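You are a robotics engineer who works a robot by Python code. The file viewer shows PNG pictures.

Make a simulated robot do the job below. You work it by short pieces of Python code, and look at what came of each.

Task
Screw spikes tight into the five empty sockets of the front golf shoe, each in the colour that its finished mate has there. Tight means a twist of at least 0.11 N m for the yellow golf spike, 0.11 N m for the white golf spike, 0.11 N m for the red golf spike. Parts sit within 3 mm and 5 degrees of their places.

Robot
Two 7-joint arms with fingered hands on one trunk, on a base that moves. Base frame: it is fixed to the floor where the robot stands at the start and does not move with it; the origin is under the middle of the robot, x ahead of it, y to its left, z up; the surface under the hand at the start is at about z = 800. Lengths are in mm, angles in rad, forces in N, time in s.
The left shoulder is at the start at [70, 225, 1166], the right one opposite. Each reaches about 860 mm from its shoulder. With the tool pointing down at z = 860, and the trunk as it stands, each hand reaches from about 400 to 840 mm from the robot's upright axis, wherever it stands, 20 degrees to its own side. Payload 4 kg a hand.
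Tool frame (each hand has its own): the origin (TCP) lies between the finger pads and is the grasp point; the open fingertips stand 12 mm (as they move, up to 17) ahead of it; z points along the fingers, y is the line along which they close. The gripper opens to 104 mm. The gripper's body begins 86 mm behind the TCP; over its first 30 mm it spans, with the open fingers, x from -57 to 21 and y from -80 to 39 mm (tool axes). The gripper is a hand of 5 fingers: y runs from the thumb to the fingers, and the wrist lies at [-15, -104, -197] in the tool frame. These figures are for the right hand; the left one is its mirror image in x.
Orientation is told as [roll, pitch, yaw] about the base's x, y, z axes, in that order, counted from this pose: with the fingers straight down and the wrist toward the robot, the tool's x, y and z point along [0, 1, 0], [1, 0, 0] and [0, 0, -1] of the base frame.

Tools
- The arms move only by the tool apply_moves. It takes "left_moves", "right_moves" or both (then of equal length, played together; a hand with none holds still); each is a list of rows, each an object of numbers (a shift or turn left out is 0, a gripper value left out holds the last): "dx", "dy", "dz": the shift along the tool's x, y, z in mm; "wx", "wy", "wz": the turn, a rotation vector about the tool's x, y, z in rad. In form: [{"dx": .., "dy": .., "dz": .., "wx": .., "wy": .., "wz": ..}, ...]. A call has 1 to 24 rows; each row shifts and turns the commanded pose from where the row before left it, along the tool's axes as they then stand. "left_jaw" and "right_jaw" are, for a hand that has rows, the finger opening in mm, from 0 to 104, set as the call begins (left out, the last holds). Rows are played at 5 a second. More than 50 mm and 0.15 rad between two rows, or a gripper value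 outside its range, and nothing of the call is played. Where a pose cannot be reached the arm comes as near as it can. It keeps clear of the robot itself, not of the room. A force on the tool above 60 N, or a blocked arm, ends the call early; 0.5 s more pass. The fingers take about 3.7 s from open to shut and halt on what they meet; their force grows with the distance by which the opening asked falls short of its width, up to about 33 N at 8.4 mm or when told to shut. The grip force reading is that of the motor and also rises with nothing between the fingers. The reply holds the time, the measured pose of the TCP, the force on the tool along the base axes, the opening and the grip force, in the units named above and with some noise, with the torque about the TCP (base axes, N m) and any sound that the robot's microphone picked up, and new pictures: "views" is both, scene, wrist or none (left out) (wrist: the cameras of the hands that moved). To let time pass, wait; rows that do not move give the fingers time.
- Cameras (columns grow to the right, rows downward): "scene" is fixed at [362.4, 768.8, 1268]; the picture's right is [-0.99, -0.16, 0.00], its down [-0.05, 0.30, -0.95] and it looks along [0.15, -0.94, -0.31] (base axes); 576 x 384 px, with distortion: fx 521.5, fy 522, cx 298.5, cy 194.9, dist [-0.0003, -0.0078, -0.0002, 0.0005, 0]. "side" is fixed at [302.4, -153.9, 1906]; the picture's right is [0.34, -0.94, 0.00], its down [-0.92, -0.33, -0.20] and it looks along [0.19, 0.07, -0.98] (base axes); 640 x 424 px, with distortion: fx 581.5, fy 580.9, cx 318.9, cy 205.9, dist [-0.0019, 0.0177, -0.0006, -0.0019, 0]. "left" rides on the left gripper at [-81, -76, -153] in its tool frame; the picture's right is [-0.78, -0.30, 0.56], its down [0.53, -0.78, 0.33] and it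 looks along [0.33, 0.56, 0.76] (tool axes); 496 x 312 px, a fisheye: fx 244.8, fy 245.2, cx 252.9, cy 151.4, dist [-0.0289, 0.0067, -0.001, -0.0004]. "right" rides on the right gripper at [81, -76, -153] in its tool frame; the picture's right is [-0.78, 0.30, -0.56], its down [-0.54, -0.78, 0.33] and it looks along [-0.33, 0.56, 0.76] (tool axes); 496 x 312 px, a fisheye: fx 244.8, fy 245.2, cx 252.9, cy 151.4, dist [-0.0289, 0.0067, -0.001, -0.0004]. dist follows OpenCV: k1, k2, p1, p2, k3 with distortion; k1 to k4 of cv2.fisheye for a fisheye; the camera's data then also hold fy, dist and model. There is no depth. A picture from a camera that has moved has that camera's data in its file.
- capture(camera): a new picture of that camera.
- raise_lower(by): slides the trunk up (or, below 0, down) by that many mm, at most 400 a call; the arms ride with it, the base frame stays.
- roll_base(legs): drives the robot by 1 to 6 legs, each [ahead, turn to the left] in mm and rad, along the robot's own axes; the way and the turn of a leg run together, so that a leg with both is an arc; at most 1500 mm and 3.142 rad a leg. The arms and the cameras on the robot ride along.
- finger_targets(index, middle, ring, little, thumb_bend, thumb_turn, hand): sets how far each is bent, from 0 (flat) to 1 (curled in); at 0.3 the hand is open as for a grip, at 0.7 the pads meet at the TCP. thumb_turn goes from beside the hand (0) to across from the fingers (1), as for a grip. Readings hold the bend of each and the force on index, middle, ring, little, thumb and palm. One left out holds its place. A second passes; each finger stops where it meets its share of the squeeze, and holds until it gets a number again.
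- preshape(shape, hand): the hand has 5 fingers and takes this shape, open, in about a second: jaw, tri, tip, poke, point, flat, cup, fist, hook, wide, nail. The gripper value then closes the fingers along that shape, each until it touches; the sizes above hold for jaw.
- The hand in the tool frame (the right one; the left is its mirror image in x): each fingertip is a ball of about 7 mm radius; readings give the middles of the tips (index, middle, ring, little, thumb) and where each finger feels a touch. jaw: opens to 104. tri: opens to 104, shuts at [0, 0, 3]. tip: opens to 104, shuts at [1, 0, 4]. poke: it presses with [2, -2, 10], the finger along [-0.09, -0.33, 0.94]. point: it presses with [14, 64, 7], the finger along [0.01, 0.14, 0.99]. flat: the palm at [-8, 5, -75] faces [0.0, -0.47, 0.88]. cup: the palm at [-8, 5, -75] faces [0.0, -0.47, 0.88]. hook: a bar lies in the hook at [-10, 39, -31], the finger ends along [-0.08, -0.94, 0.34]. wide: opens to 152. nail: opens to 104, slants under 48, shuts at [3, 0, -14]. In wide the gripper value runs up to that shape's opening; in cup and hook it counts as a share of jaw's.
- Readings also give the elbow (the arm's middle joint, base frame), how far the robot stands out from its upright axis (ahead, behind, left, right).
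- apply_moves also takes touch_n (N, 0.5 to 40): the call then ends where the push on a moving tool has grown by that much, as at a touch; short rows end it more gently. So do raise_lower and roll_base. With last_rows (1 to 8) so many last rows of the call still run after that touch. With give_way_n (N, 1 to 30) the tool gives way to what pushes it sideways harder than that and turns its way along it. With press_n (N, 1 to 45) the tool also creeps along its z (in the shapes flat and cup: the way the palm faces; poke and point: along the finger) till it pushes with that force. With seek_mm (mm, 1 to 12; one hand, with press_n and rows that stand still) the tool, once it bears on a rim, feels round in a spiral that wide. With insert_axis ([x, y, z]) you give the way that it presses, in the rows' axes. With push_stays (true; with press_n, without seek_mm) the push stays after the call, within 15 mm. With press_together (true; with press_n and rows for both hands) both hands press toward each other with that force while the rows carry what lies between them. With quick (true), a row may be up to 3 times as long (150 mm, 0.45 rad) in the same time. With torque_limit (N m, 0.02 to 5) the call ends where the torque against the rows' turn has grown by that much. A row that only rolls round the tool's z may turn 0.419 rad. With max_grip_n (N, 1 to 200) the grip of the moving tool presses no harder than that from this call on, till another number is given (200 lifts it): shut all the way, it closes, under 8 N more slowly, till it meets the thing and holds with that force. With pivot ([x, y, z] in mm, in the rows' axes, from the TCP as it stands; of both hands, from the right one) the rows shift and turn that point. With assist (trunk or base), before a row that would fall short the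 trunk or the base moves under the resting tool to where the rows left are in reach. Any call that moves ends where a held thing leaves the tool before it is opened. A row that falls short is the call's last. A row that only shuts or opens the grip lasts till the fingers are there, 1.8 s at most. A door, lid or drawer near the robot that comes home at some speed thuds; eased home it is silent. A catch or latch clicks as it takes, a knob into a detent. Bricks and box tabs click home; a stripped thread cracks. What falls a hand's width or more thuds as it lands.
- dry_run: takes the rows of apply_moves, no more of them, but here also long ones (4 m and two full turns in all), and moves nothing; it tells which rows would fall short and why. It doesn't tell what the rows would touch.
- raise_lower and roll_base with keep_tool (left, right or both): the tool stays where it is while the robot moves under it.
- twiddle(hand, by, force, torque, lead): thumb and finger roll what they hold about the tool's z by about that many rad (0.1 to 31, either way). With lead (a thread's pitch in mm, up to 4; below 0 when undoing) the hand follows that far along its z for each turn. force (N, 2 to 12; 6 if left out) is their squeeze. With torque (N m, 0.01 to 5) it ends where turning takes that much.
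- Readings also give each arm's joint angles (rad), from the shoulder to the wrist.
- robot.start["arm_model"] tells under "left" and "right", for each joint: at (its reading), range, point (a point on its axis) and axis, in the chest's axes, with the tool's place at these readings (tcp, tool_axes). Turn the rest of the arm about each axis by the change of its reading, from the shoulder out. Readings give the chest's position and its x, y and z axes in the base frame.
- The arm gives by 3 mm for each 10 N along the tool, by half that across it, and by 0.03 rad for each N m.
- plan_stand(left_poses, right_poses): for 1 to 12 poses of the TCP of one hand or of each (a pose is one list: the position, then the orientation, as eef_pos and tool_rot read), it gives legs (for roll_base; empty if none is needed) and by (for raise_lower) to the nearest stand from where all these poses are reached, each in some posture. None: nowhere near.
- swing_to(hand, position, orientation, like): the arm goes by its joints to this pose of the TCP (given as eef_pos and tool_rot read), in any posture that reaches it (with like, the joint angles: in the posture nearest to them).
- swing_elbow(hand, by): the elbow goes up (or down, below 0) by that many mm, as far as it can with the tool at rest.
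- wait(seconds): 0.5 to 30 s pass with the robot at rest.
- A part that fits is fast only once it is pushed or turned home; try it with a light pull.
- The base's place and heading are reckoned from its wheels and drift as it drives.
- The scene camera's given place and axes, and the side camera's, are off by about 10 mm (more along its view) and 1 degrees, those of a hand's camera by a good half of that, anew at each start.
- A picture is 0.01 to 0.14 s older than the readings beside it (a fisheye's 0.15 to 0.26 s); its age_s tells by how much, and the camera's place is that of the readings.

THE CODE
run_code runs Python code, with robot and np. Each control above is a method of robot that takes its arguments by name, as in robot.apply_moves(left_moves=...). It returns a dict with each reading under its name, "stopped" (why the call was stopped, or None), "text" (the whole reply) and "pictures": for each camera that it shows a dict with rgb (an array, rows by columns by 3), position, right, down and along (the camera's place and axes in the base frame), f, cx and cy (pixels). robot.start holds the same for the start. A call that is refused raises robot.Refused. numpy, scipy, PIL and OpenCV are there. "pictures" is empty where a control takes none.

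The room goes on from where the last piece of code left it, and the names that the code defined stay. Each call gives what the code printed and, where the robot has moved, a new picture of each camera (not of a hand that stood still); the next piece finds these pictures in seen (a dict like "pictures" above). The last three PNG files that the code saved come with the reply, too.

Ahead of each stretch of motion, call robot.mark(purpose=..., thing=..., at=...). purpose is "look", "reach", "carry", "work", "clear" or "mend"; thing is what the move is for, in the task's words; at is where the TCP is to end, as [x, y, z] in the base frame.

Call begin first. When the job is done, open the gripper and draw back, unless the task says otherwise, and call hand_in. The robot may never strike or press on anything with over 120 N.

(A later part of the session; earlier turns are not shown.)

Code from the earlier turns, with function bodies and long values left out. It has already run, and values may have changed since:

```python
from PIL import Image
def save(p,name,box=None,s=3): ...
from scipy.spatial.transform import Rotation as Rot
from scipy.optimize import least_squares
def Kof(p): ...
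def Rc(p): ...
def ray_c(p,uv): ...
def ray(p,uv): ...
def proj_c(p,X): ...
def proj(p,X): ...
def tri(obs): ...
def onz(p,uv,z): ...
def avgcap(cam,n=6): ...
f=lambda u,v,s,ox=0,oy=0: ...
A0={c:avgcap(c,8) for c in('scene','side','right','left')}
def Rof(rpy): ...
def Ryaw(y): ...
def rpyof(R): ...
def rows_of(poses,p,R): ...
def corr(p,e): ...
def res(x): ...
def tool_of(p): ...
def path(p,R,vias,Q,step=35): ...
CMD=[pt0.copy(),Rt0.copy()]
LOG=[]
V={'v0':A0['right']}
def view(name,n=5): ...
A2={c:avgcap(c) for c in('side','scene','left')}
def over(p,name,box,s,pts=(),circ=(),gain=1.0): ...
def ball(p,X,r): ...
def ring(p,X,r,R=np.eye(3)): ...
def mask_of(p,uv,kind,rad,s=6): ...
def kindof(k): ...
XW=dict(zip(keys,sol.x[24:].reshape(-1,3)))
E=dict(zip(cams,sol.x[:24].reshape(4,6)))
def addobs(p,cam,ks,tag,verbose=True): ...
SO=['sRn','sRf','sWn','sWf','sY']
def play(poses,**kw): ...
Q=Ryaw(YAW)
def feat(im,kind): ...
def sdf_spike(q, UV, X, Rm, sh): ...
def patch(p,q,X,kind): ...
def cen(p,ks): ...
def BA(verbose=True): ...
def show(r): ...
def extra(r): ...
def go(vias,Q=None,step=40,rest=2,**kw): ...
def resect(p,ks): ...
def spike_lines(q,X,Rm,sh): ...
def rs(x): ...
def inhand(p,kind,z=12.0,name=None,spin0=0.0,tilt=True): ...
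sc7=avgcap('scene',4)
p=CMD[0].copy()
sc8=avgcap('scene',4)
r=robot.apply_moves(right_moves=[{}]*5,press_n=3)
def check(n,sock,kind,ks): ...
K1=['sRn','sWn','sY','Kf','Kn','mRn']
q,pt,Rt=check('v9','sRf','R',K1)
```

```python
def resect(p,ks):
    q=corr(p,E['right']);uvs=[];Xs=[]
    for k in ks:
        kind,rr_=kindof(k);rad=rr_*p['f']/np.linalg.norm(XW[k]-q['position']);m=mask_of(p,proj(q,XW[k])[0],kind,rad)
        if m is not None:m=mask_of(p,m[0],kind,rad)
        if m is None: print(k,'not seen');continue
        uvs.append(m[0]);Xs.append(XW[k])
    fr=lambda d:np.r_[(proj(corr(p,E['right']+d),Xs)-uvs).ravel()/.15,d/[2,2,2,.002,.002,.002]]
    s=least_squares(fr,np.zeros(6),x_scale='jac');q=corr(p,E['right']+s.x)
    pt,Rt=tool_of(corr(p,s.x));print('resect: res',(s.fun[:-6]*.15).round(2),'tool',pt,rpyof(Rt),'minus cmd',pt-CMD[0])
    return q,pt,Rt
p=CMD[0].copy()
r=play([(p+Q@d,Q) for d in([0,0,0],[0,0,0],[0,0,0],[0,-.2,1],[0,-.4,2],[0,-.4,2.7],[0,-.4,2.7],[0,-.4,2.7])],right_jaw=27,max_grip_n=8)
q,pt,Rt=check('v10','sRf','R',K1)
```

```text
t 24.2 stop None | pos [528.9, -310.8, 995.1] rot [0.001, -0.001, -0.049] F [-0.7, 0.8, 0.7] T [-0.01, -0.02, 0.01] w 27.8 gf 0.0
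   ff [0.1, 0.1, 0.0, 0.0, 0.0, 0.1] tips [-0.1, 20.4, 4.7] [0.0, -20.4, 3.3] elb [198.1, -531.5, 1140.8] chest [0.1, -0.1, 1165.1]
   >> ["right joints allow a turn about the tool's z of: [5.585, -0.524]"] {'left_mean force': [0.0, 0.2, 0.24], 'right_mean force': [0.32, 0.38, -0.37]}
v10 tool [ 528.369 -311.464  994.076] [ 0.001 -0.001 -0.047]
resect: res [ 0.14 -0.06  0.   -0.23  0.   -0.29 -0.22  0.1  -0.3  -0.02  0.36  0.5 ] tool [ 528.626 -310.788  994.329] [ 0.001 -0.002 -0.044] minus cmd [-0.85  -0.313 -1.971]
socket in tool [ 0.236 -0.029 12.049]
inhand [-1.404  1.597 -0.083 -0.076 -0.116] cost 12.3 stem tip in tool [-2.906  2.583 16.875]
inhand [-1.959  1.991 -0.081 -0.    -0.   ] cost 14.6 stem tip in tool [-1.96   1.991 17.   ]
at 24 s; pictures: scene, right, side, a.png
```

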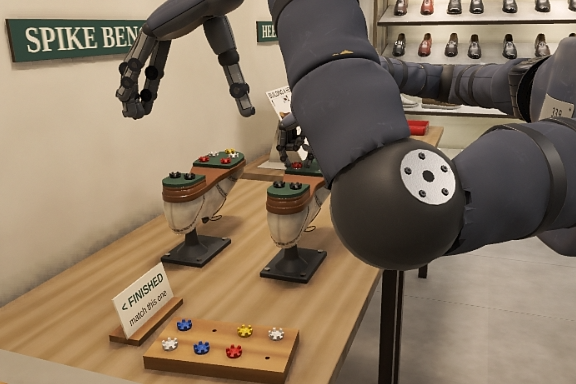

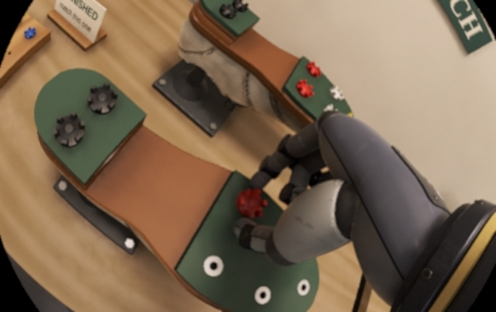

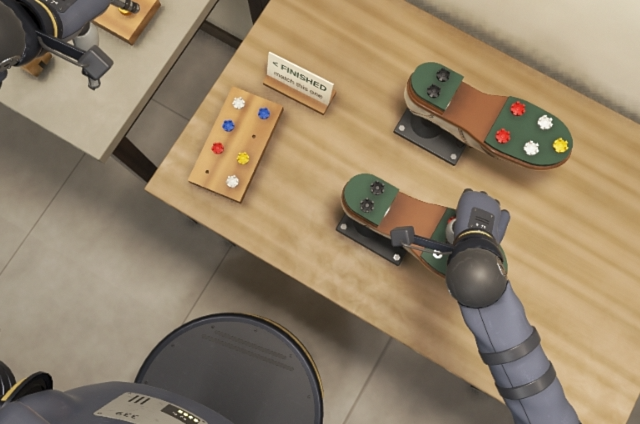

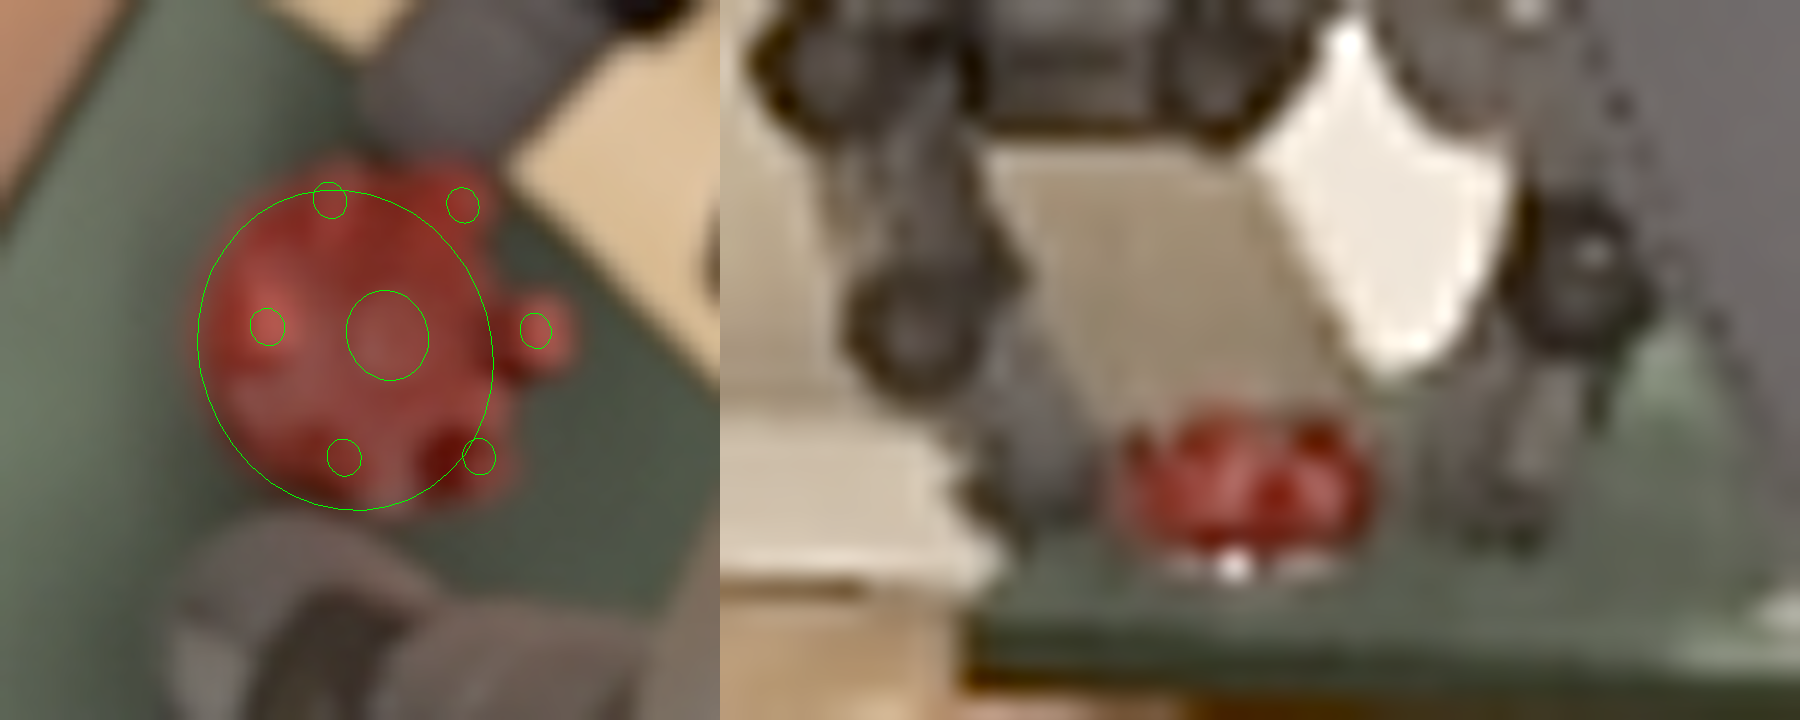

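```python
r=robot.twiddle(hand='right',by=6.3,force=6,torque=0.14,lead=0.02);show(r)
q,pt,Rt=check('v11','sRf','R',K1)
```

```text
t 45.1 stop None | pos [529.4, -310.6, 995.1] rot [0.001, -0.003, -0.049] F [-0.1, -1.2, -1.5] T [0.01, -0.03, 0.0] w 27.2 gf 0.1
   ff [0.0, 0.0, 0.1, 0.0, 0.1, 0.1] tips [4.1, 20.2, 4.3] [-4.1, -21.9, 2.4] elb [198.1, -531.5, 1140.8] chest [0.1, -0.1, 1165.1]
   >> ['fingers rolled: 6.266', 'strokes: 9'] {'left_mean force': [0.0, -0.05, 0.14], 'right_mean force': [1.34, 0.03, 0.34]}
v11 tool [ 528.816 -311.339  994.085] [ 0.001 -0.002 -0.046]
resect: res [ 0.17 -0.17  0.12 -0.54  0.09 -0.65 -0.57  0.   -0.57  0.14  0.74  1.22] tool [ 529.943 -310.997  994.173] [-0.     0.    -0.039] minus cmd [ 0.467 -0.522 -2.127]
socket in tool [ 0.403 -1.332 11.894]
inhand [-0.325  0.03   0.372 -0.067 -0.092] cost 11.9 stem tip in tool [-1.517  0.9   16.916]
inhand [-0.789  0.373  0.366 -0.    -0.   ] cost 13.2 stem tip in tool [-0.79   0.373 17.   ]
at 45 s; pictures: scene, side, a.png
```

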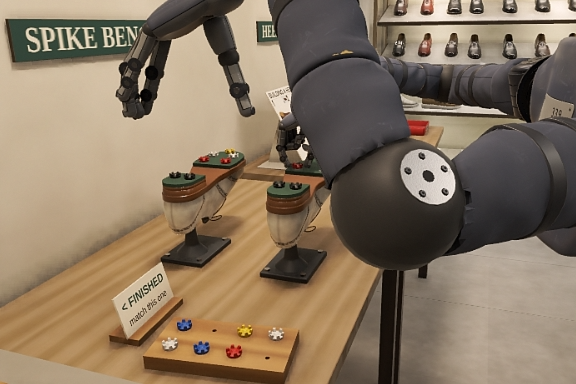

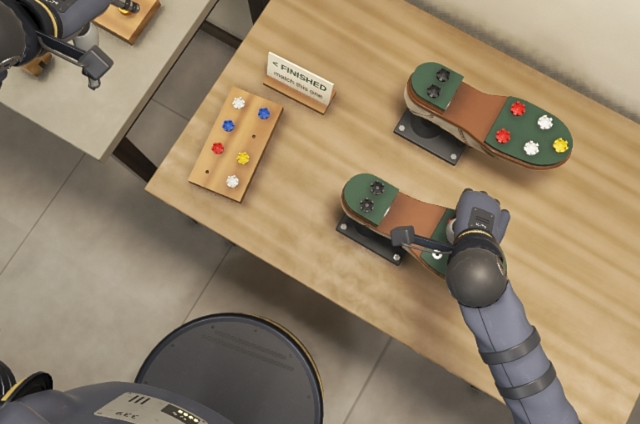

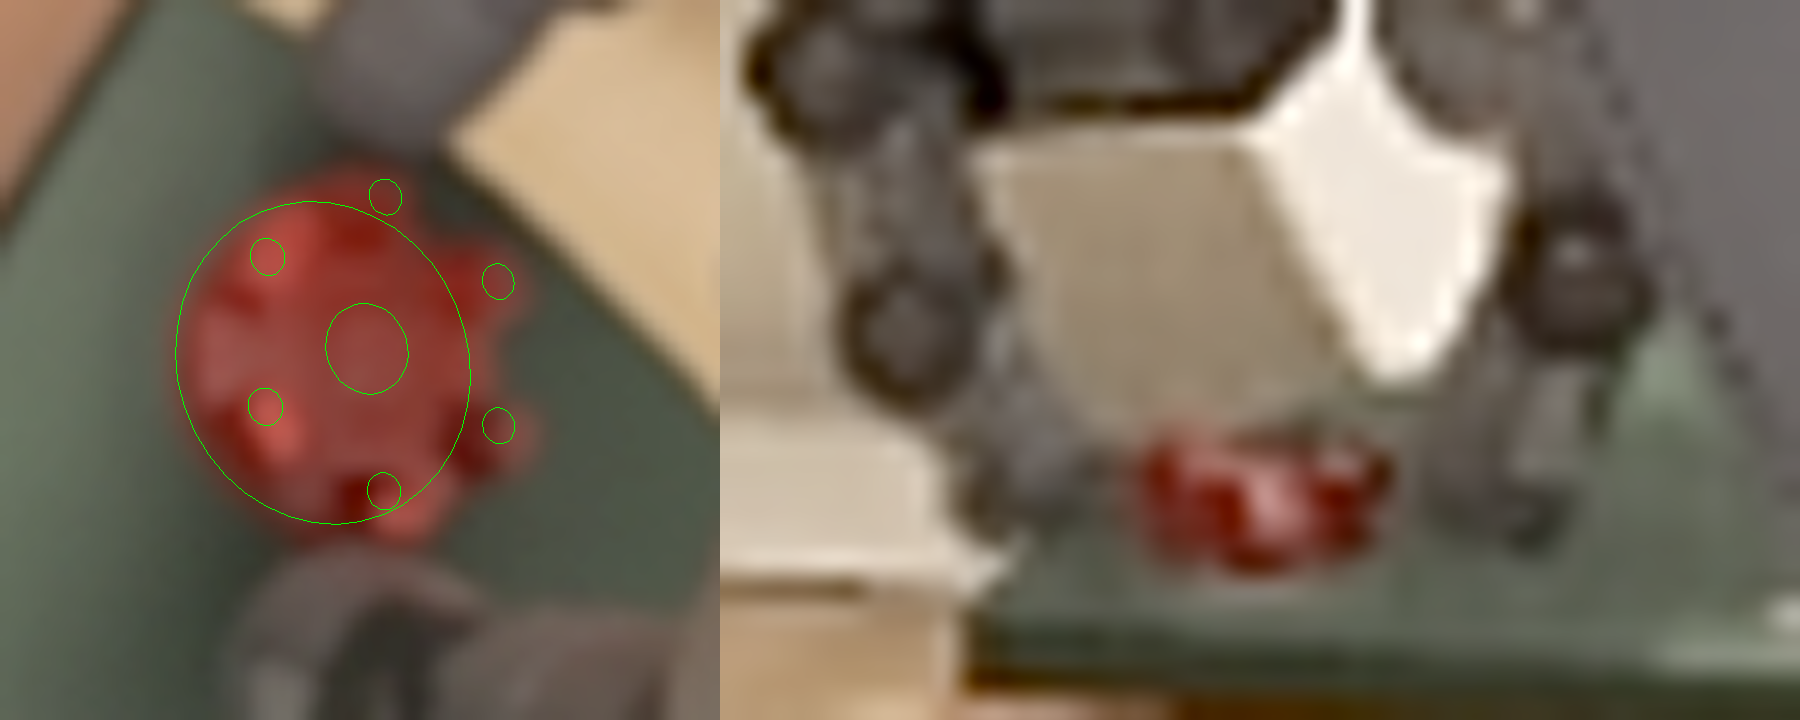

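```python
SHOE=SO+['Kf','Kn'];XS0={k:XW[k].copy() for k in SHOE};C0=(XS0['Kf']+XS0['Kn'])/2;SP=np.zeros(3)
def shoe_pts(sp): 
    Rz=Rot.from_euler('z',sp[2]).as_matrix();return {k:C0+Rz@(XS0[k]-C0)+[sp[0],sp[1],0] for k in SHOE}
def detect(p,cam,ks):
    q=corr(p,E[cam]);o={}
    for k in ks:
        kind,rr_=kindof(k);rad=rr_*p['f']/np.linalg.norm(XW[k]-q['position']);m=mask_of(p,proj(q,XW[k])[0],kind,rad)
        if m is not None:m=mask_of(p,m[0],kind,rad)
        if m is None: print(k,'not seen');continue
        o[k]=m[0]
    return o
def resect(p,ks):
    o=detect(p,'right',ks);uvs=np.array(list(o.values()))
    def fr(d):
        W=dict(XW);W.update(shoe_pts(SP+d[6:]))
        return np.r_[(proj(corr(p,E['right']+d[:6]),[W[k] for k in o])-uvs).ravel()/.15,d/[.8,.8,.8,.0015,.0015,.0015,1,1,.03]]
    s=least_squares(fr,np.zeros(9),x_scale='jac');q=corr(p,E['right']+s.x[:6]);SP[:]+=s.x[6:];XW.update(shoe_pts(SP))
    pt,Rt=tool_of(corr(p,s.x[:6]));print('resect: res',(s.fun[:-9]*.15).round(2),'tool',pt,rpyof(Rt),'minus cmd',pt-CMD[0],'shoe',SP)
    return q,pt,Rt
K1=['sRn','sWn','sY','Kf','Kn','mRn','mRf']
for n in('v6','v7','v8','v9','v10','v11'):
    q,pt,Rt=resect(V[n],K1);print(n,'socket in tool',Rt.T@(XW['sRf']-pt))
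sd=avgcap('side',4)
print(detect(A2['side'],'side',['Kf','Kn','mRn']),detect(sd,'side',['Kf','Kn','mRn']))
a=over(V['v10'],None,(0,0,340,312),2.5);b=over(V['v11'],None,(0,0,340,312),2.5);Image.fromarray(np.hstack([a,b])).save('a.png')
```

```text
resect: res [ 0.09  0.04 -0.04 -0.02 -0.04 -0.01 -0.    0.04 -0.03 -0.05 -0.02  0.08  0.04 -0.1 ] tool [ 529.625 -308.558 1013.106] [ 0.    -0.002 -0.047] minus cmd [ 0.149  1.916 16.806] shoe [-0.023 -0.018 -0.   ]
v6 socket in tool [-2.061 -1.01  30.823]
resect: res [ 0.12  0.07 -0.04  0.   -0.07 -0.05  0.02  0.04 -0.06 -0.07  0.04  0.12 -0.06 -0.11] tool [ 530.158 -310.788 1003.372] [ 0.    -0.002 -0.047] minus cmd [ 0.682 -0.314  7.072] shoe [ 0.321 -0.201 -0.   ]
v7 socket in tool [-0.02  -1.271 21.09 ]
resect: res [ 0.12  0.13 -0.07 -0.04 -0.03 -0.05  0.04  0.06 -0.09 -0.12 -0.16  0.14  0.18 -0.16] tool [ 530.084 -310.971  999.228] [ 0.    -0.    -0.046] minus cmd [ 0.609 -0.497  2.928] shoe [ 0.252 -0.567 -0.003]
v8 socket in tool [-0.228 -1.666 16.947]
resect: res [ 0.11  0.15 -0.08 -0.06 -0.02 -0.05  0.02  0.06 -0.07 -0.12 -0.08  0.11  0.11 -0.12] tool [ 529.951 -311.148  999.142] [ 0.    -0.001 -0.046] minus cmd [ 0.475 -0.673  2.842] shoe [ 0.358 -0.726 -0.003]
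v9 socket in tool [-0.197 -1.421 16.86 ]
resect: res [ 0.1   0.05 -0.06 -0.02 -0.03 -0.02  0.04  0.1  -0.07 -0.11 -0.1   0.07  0.11 -0.1 ] tool [ 528.483 -311.183  994.365] [ 0.001 -0.002 -0.046] minus cmd [-0.993 -0.709 -1.935] shoe [ 0.324 -0.48  -0.004]
v10 socket in tool [ 0.128 -0.135 12.085]
resect: res [ 0.06  0.08 -0.04 -0.06 -0.   -0.01  0.02  0.06 -0.04 -0.08 -0.15  0.1   0.16 -0.13] tool [ 528.745 -311.067  994.341] [ 0.001 -0.002 -0.046] minus cmd [-0.731 -0.592 -1.959] shoe [ 0.251 -0.229 -0.012]
v11 socket in tool [ 0.179 -1.587 12.058]
{'Kf': array([376.636, 187.861]), 'Kn': array([366.457, 205.044]), 'mRn': array([502.331, 135.907])} {'Kf': array([376.663, 187.825]), 'Kn': array([366.349, 205.259]), 'mRn': array([502.33 , 135.877])}
at 45 s; pictures: a.png
```

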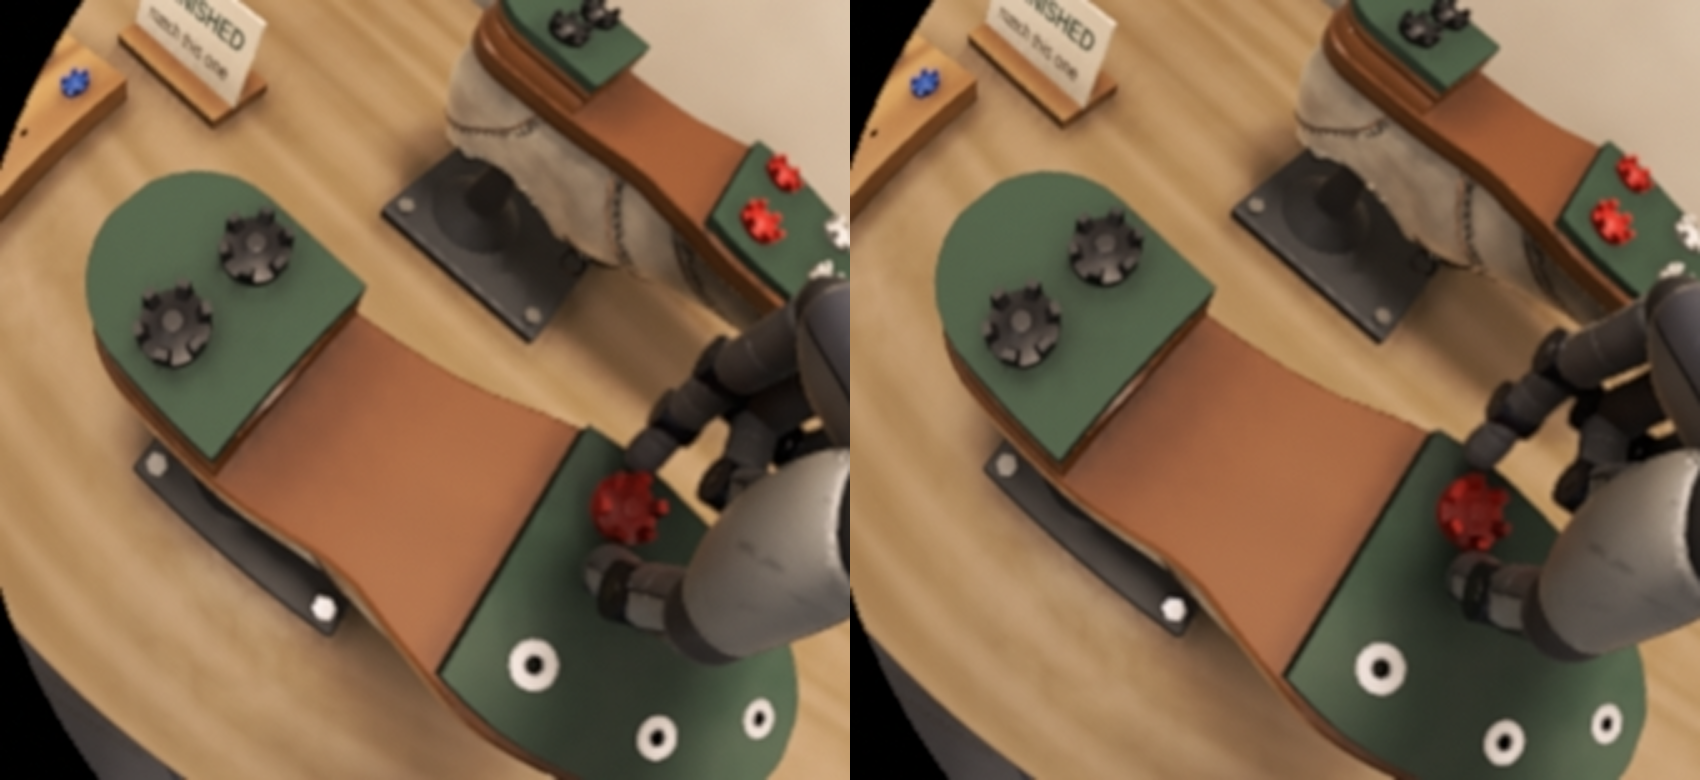

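```python
r=robot.twiddle(hand='right',by=20,force=6,torque=0.14,lead=0.02);show(r)
q,pt,Rt=check('v12','sRf','R',K1)
```

```text
t 94.8 stop it turns too hard, or the strokes slip, at about 0.08 N m | pos [530.1, -310.9, 995.8] rot [0.005, 0.006, -0.155] F [0.5, -0.1, 0.2] T [-0.01, 0.01, -0.01] w 33.5 gf 0.1
   ff [0.0, 0.0, 0.0, 0.1, 0.1, 0.0] tips [-0.1, 23.1, 4.1] [0.1, -23.5, 2.6] elb [204.9, -527.1, 1145.3] chest [-0.4, 0.4, 1162.8]
   >> ['fingers rolled: 10.489', 'strokes: 15', 'stopped: it turns too hard, or the strokes slip, at about 0.08 N m'] {'left_mean force': [0.18, 0.15, -0.05], 'right_mean force': [0.01, 0.04, 0.52]}
v12 tool [ 529.046 -309.917  994.908] [ 0.006  0.003 -0.156]
resect: res [ 17.67  13.13 -16.9   -9.78  -1.43   4.67 -24.6  -22.8   22.37  10.54   0.77   0.11  -0.98   1.09] tool [ 526.027 -306.689  988.723] [ 0.151 -0.054 -0.174] minus cmd [-3.448  3.785 -7.577] shoe [ 2.482 10.67  -0.053]
socket in tool [ 5.313 -3.815  7.129]
inhand [-6.894  1.938 -0.491 -0.218 -0.173] cost 176.6 stem tip in tool [-9.116  4.738 16.499]
inhand [-7.78   3.308 -0.519 -0.    -0.   ] cost 184.7 stem tip in tool [-7.781  3.309 17.   ]
at 95 s; pictures: scene, right, side, a.png
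```

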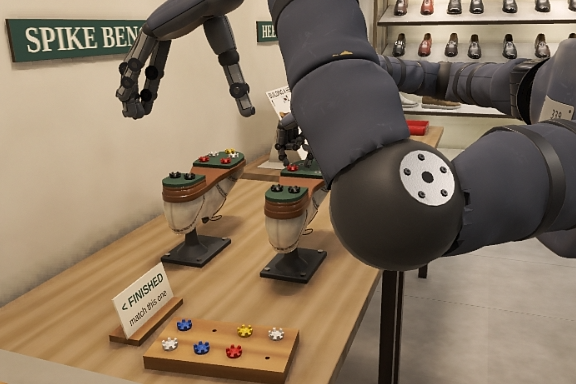

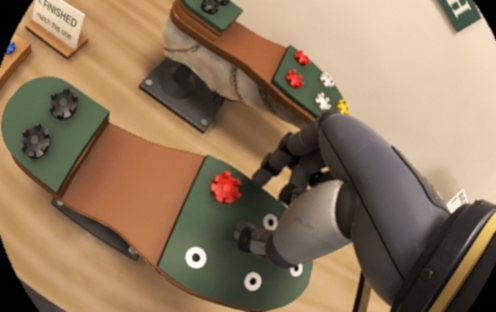

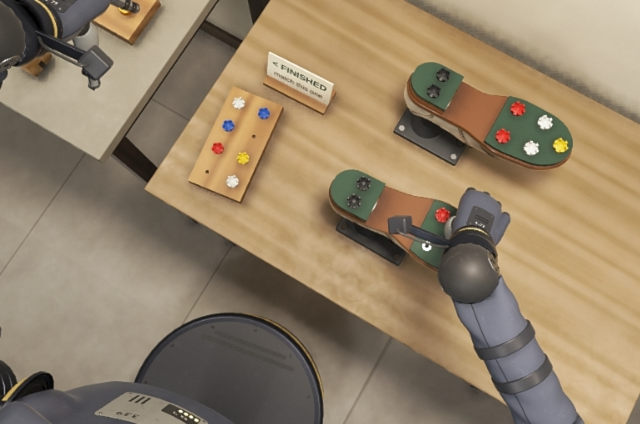

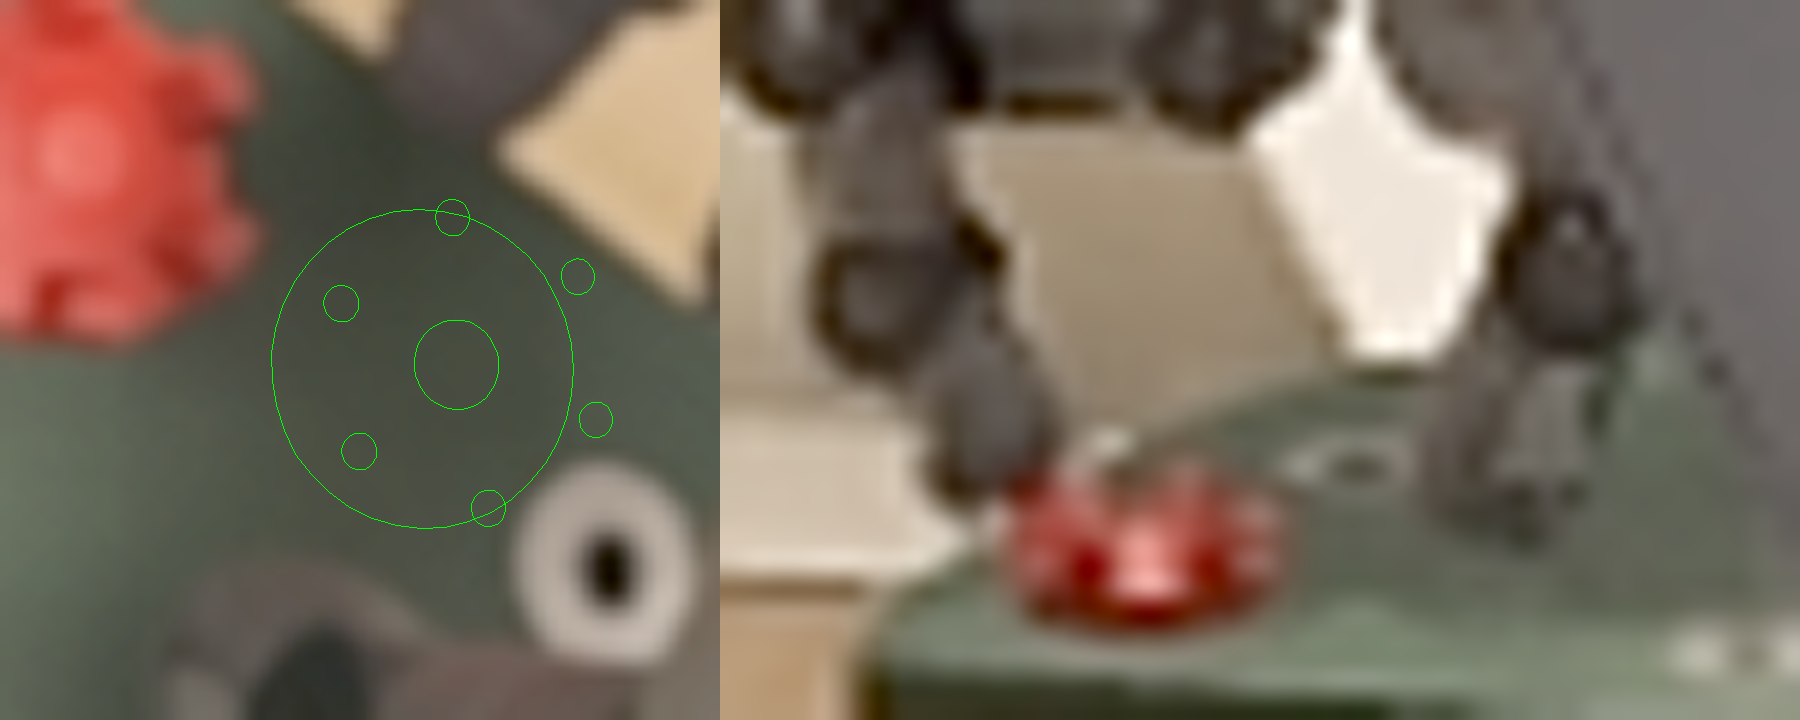

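```python
sd=avgcap('side',4);sc=avgcap('scene',5)
a=over(A0['scene'],None,(245,140,345,295),7,gain=1.4);b=over(sc,None,(245,140,345,295),7,gain=1.4);Image.fromarray(np.hstack([a,b])).save('a.png')
a=over(A0['side'],None,(320,150,480,290),5,gain=1.2);b=over(sd,None,(320,150,480,290),5,gain=1.2);Image.fromarray(np.hstack([a,b])).save('b.png')
over(V['v12'],'c.png',(0,0,360,312),4,gain=1.3)
```

```text
at 95 s; pictures: a.png, b.png, c.png
```

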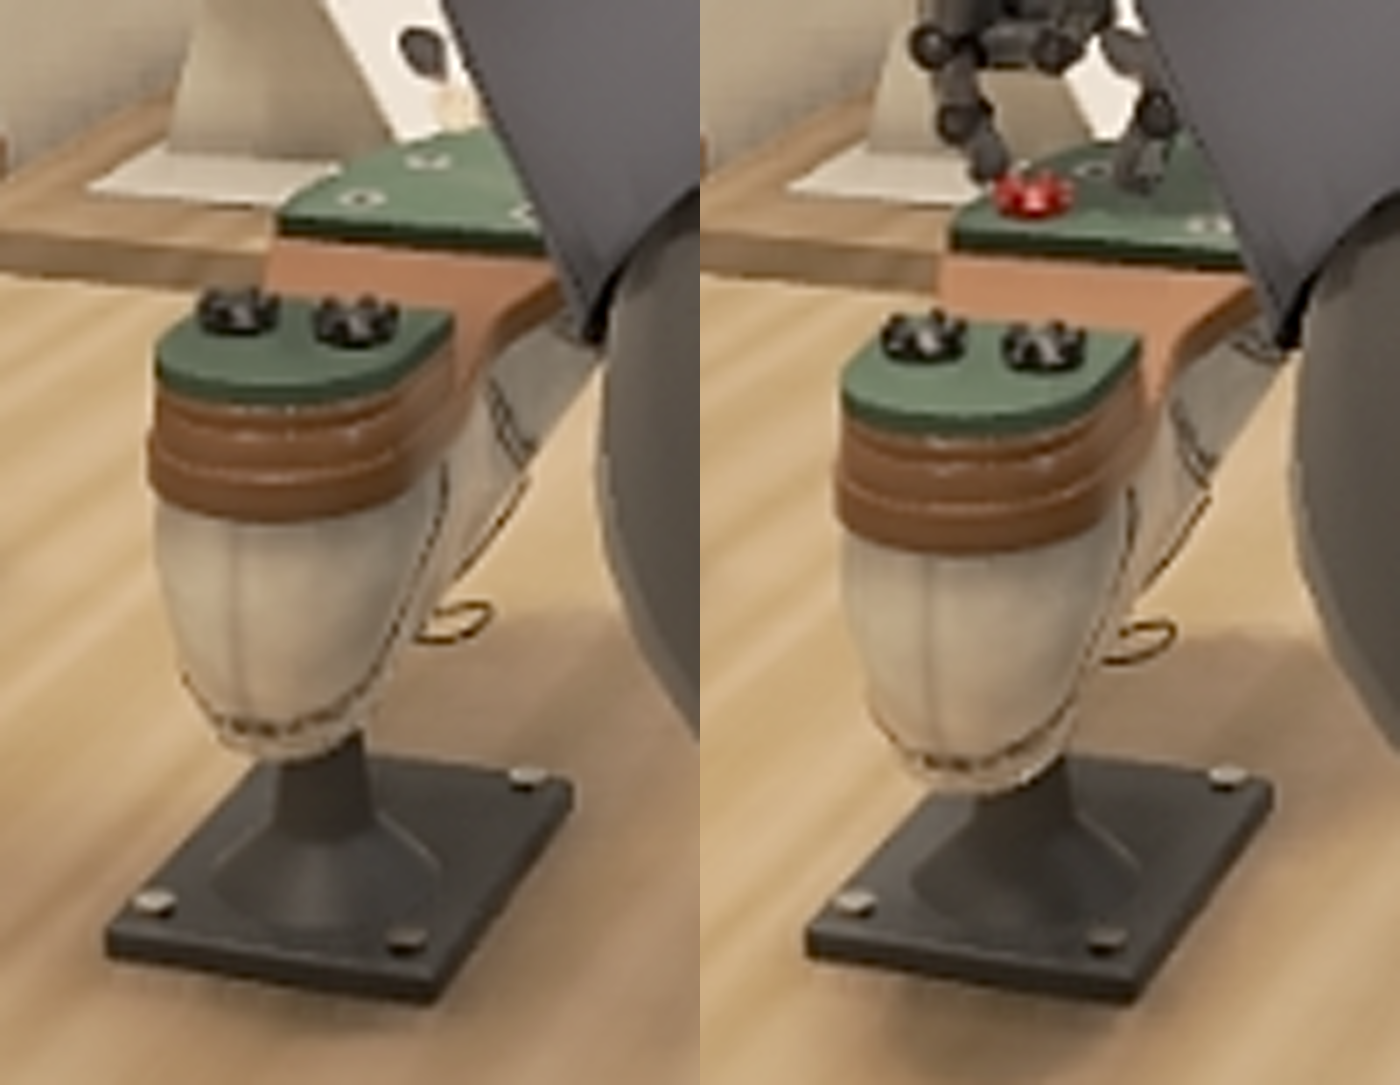

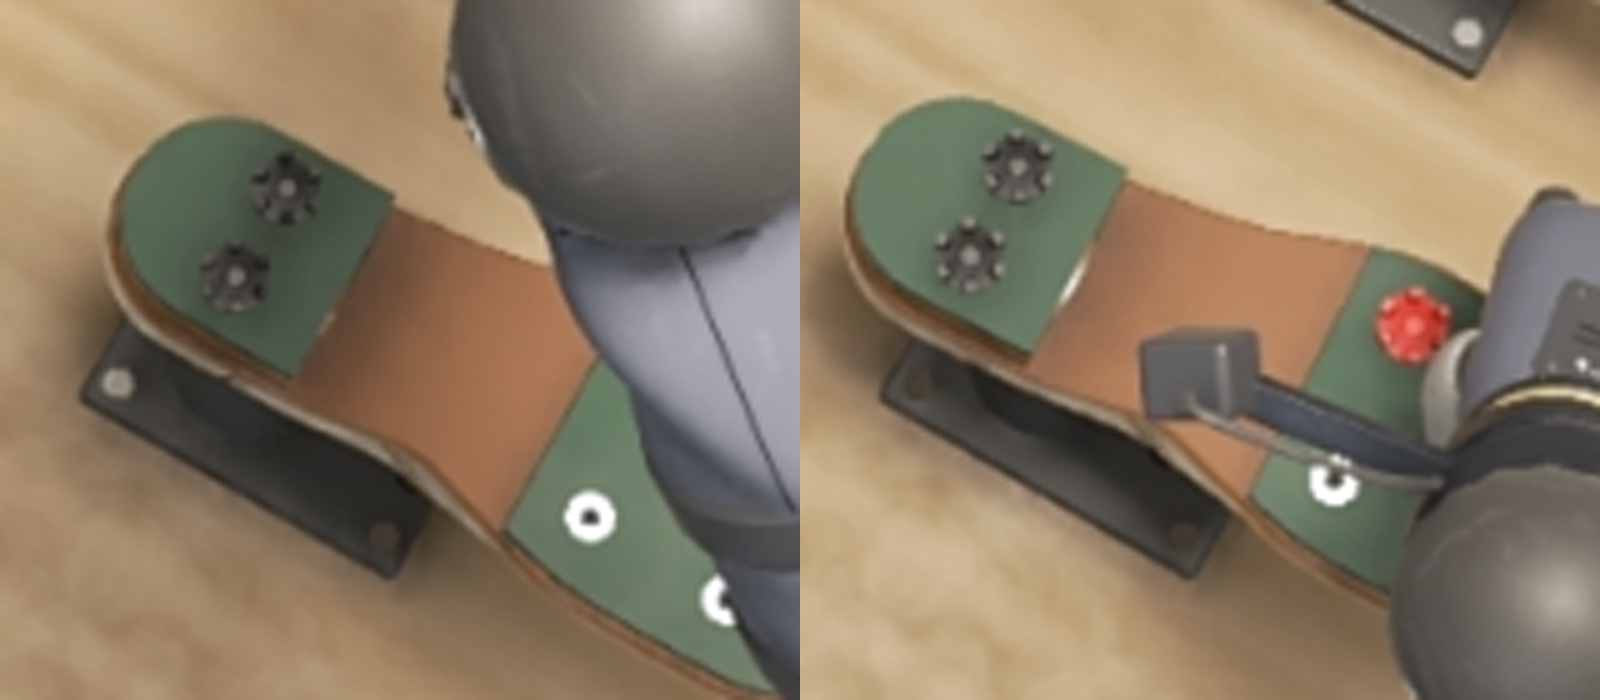

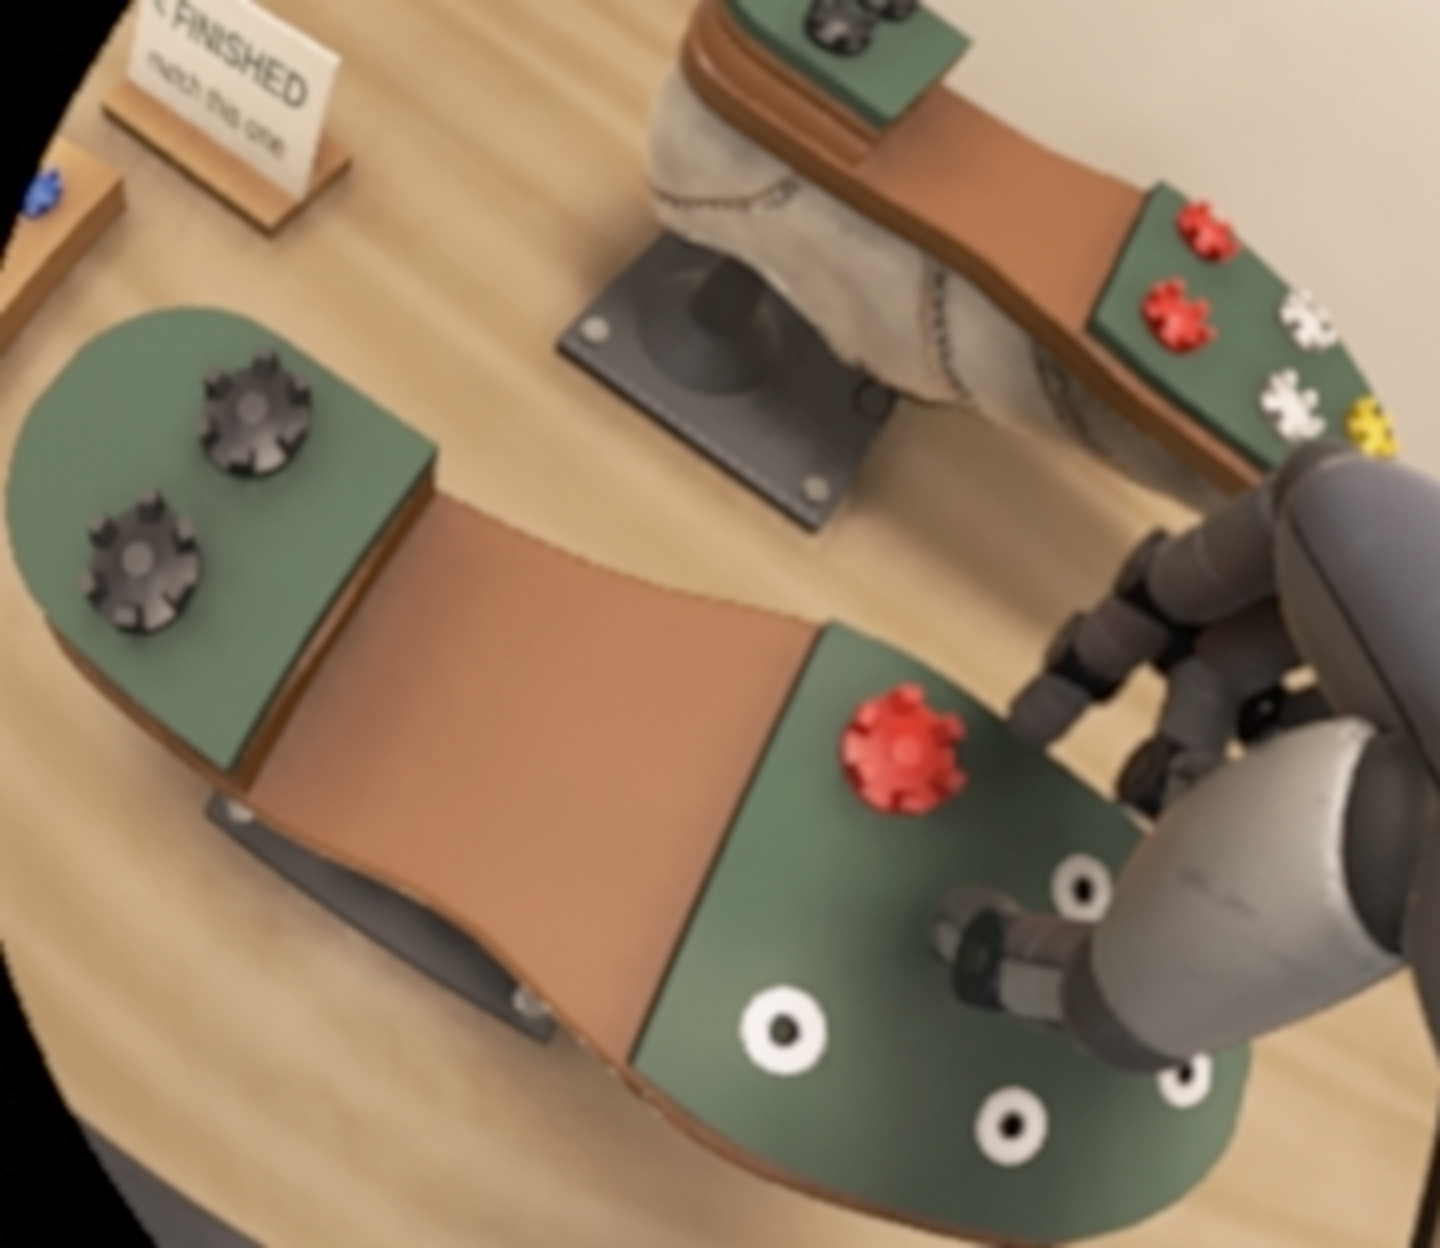

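```python
SP[:]=[0,22,.03];XW.update(shoe_pts(SP))
XS0['Rf']=XS0['sRf']+[0,0,4.5];XW['Rf']=XW['sRf']+[0,0,4.5]
def fit6(obs,verbose=True):
    # obs: list of (picture, cam, {key:uv}); shoe pose in 6 dof
    def W(x):
        w=dict(XW);Rm=Rot.from_rotvec(x[3:6]).as_matrix();w.update({k:C0+Rm@(XS0[k]-C0)+x[:3] for k in XS0});return w
    def fr(x):
        w=W(x);out=[]
        for p,c,o in obs: out+=list((proj(corr(p,E[c]+(x[6:] if c=='right' else 0)),[w[k] for k in o])-np.array(list(o.values()))).ravel()/.2)
        return np.r_[out,x[6:]/[.8,.8,.8,.0015,.0015,.0015]]
    s=least_squares(fr,np.r_[SP[0],SP[1],0,0,0,SP[2],np.zeros(6)],x_scale='jac')
    if verbose:print('shoe6',s.x[:6],'res',(s.fun[:-6]*.2).round(2))
    return s.x,W(s.x)
o1=detect(V['v12'],'right',['sRn','sWn','Kf','Kn','mRn','mRf']);o2=detect(sd,'side',['Kf','Kn']);print(o1,o2)
o3={'Kf':np.array(f(223,337,7,245,140)),'Kn':np.array(f(343,347,7,245,140)),'sWf':np.array(f(395,171,7,245,140)),'sRn':np.array(f(510,225,7,245,140))}
x,w=fit6([(V['v12'],'right',o1),(sd,'side',o2),(sc,'scene',o3)])
XW.update(w)
q=corr(V['v12'],E['right']+x[6:])
print(tri([(q,detect(V['v12'],'right',['Rf'])['Rf']),(corr(sd,E['side']),detect(sd,'side',['Rf'])['Rf']),(corr(sc,E['scene']),detect(sc,'scene',['Rf'])['Rf'])]),w['Rf'])
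for k in SHOE:print(k,w[k])
print(LOG[-1]['text'][-900:]);print(r['text'])
```

```text
{'sRn': array([195.358, 257.14 ]), 'sWn': array([252.48 , 281.147]), 'Kf': array([ 63.368, 104.546]), 'Kn': array([ 35.597, 141.871]), 'mRn': array([293.61 ,  79.043]), 'mRf': array([301.03 ,  57.791])} {'Kf': array([362.979, 183.544]), 'Kn': array([353.468, 200.935])}
shoe6 [-0.374 22.898 -0.109 -0.014 -0.005  0.042] res [-0.    0.1   0.01 -0.2   0.03  0.03 -0.12 -0.08  0.02  0.23  0.1  -0.08  0.14 -0.47  0.17 -0.    0.24  0.19  0.31  0.06  0.2  -0.08  0.12  0.07]
(array([ 534.391, -287.734,  989.064]), [np.float64(0.09220562835884379), np.float64(0.4795236438608424), np.float64(0.4997259563619255)]) [ 534.05  -287.355  988.709]
sRn [ 478.788 -279.232  983.761]
sRf [ 534.076 -287.419  984.209]
sWn [ 470.191 -328.878  984.442]
sWf [ 521.665 -336.277  984.809]
sY [ 487.37  -371.53   985.144]
Kf [ 541.621 -150.437  985.704]
Kn [ 508.045 -145.624  985.849]
56.0]
right_eef_pos: [528.9, -310.8, 995.1]
right_tool_rot: [0.001, -0.001, -0.049]
right_force: [-0.7, 0.8, 0.7]
right_mean force: [0.32, 0.38, -0.37]
right_wrist_torque: [-0.01, -0.02, 0.01]
right_gripper_width: 27.8
right_gripper_force: 0.0
right_shape: tip
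right_bend: [0.59, 0.93, 0.95, 0.96, 0.59, 1.0]
right_finger forces: [0.1, 0.1, 0.0, 0.0, 0.0, 0.1]
right_fingertips: [[-0.1, 20.4, 4.7], [-7.8, -3.2, -47.8], [-24.9, -7.2, -55.8], [-36.5, -7.8, -62.4], [0.0, -20.4, 3.3]]
right_joint angles: [1.318, 1.223, -1.185, 2.049, -2.068, 1.312, -2.264]
right_elbow: [198.1, -531.5, 1140.8]
right joints allow a turn about the tool's z of: [5.585, -0.524]
trunk travel left (down, up): [-660.0, 280.0]
robot x, y, heading: [-1.1, -1.7, -0.001]
stands out: [633.0, 270.0, 492.0, 602.0]
chest position: [0.1, -0.1, 1165.1]
chest axes: [[1.0, 0.0, -0.0002], [0.0, 1.0, 0.0001], [0.0002, -0.0001, 1.0]]
clock: 94.8
left_eef_pos: [557.0, 226.7, 1192.8]
left_tool_rot: [0.0, 0.0, -0.001]
left_force: [0.5, 0.1, 0.0]
left_mean force: [0.18, 0.15, -0.05]
left_wrist_torque: [-0.05, 0.04, -0.03]
left_gripper_width: 103.5
left_gripper_force: 0.1
left_shape: jaw
left_bend: [0.3, 0.3, 0.3, 0.3, 0.3, 0.97]
left_finger forces: [0.0, 0.0, 0.0, 0.0, 0.1, 0.1]
left_fingertips: [[-5.4, 57.2, 3.5], [11.2, 59.1, 3.8], [27.9, 60.5, -0.6], [43.5, 57.0, -19.0], [0.1, -58.9, 2.4]]
left_joint angles: [1.482, 0.634, -0.654, 1.731, 1.012, -2.014, 0.696]
left_elbow: [345.0, 408.5, 1153.1]
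right_eef_pos: [530.1, -310.9, 995.8]
right_tool_rot: [0.005, 0.006, -0.155]
right_force: [0.5, -0.1, 0.2]
right_mean force: [0.01, 0.04, 0.52]
right_wrist_torque: [-0.01, 0.01, -0.01]
right_gripper_width: 33.5
right_gripper_force: 0.1
right_shape: tip
right_bend: [0.57, 0.93, 0.95, 0.96, 0.57, 1.0]
right_finger forces: [0.0, 0.0, 0.0, 0.1, 0.1, 0.0]
right_fingertips: [[-0.1, 23.1, 4.1], [-8.3, -3.9, -46.6], [-25.1, -7.0, -55.8], [-35.4, -8.1, -61.9], [0.1, -23.5, 2.6]]
right_joint angles: [1.414, 1.203, -1.283, 2.051, -2.091, 1.367, -2.128]
right_elbow: [204.9, -527.1, 1145.3]
trunk travel left (down, up): [-657.0, 283.0]
robot x, y, heading: [-1.1, -1.7, -0.001]
stands out: [633.0, 270.0, 491.0, 598.0]
chest position: [-0.4, 0.4, 1162.8]
chest axes: [[1.0, 0.0, -0.0002], [0.0, 1.0, 0.0001], [0.0002, -0.0001, 1.0]]
fingers rolled: 10.489
strokes: 15
stopped: it turns too hard, or the strokes slip, at about 0.08 N m
at 95 s; pictures: none, as the robot has not moved
```

```python
CMD[:]=[np.array([529.6,-310.4,995.9]),Rof([.005,.0065,-.158])]
robot.mark(purpose='mend',thing='front golf shoe',at=[529.8,-310.6,995.5])
Q1=Ryaw(-.10);tg=np.array([534.2,-287.5,997.0])+Q1@[0,1.0,0]
r=go([(CMD[0]+tg)/2+[0,0,1.2],tg],Q1,step=8)
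view('v13',3)
XW['Rf']=w['Rf'];o1=detect(V['v13'],'right',['sRn','sWn','sY','Kf','Kn','mRn','mRf']);x,w=fit6([(V['v13'],'right',o1),(sd,'side',o2),(sc,'scene',o3)])
pt,Rt=tool_of(corr(V['v13'],x[6:]));print(pt,'socket in tool',Rt.T@(w['sRf']-pt))
inhand(V['v13'],'R',name='a.png',spin0=.5,tilt=False);
```

```text
t 96.1 stop None | pos [535.5, -289.9, 998.5] rot [0.0, -0.004, -0.097] F [0.4, 0.1, -0.7] T [0.01, 0.02, -0.04] w 33.5 gf 0.0
   ff [0.1, 0.1, 0.0, 0.0, 0.0, 0.1] tips [-0.1, 23.1, 4.1] [0.1, -23.5, 2.6] elb [220.4, -518.7, 1145.3] chest [-0.4, 0.4, 1162.8]
   >> ["right joints allow a turn about the tool's z of: [5.411, -0.524]"] {'left_mean force': [0.26, 0.04, 0.0], 'right_mean force': [-0.09, 0.34, 0.15]}
v13 tool [ 536.049 -288.799  994.876] [-0.    -0.003 -0.097]
shoe6 [-0.322 22.887 -0.179 -0.015 -0.006  0.042] res [ 0.14  0.13 -0.08 -0.06 -0.03 -0.09 -0.02  0.02 -0.11 -0.09  0.06  0.24  0.09 -0.21  0.15 -0.49  0.18 -0.02  0.22  0.22  0.28  0.1   0.14 -0.11  0.07  0.07]
[ 535.758 -288.662  996.879] socket in tool [ 1.08  -1.722 12.619]
inhand [ 0.833 -0.627  0.324 -0.    -0.   ] cost 12.5 stem tip in tool [ 0.833 -0.627 17.   ]
at 96 s; pictures: scene, right, side, a.png
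```

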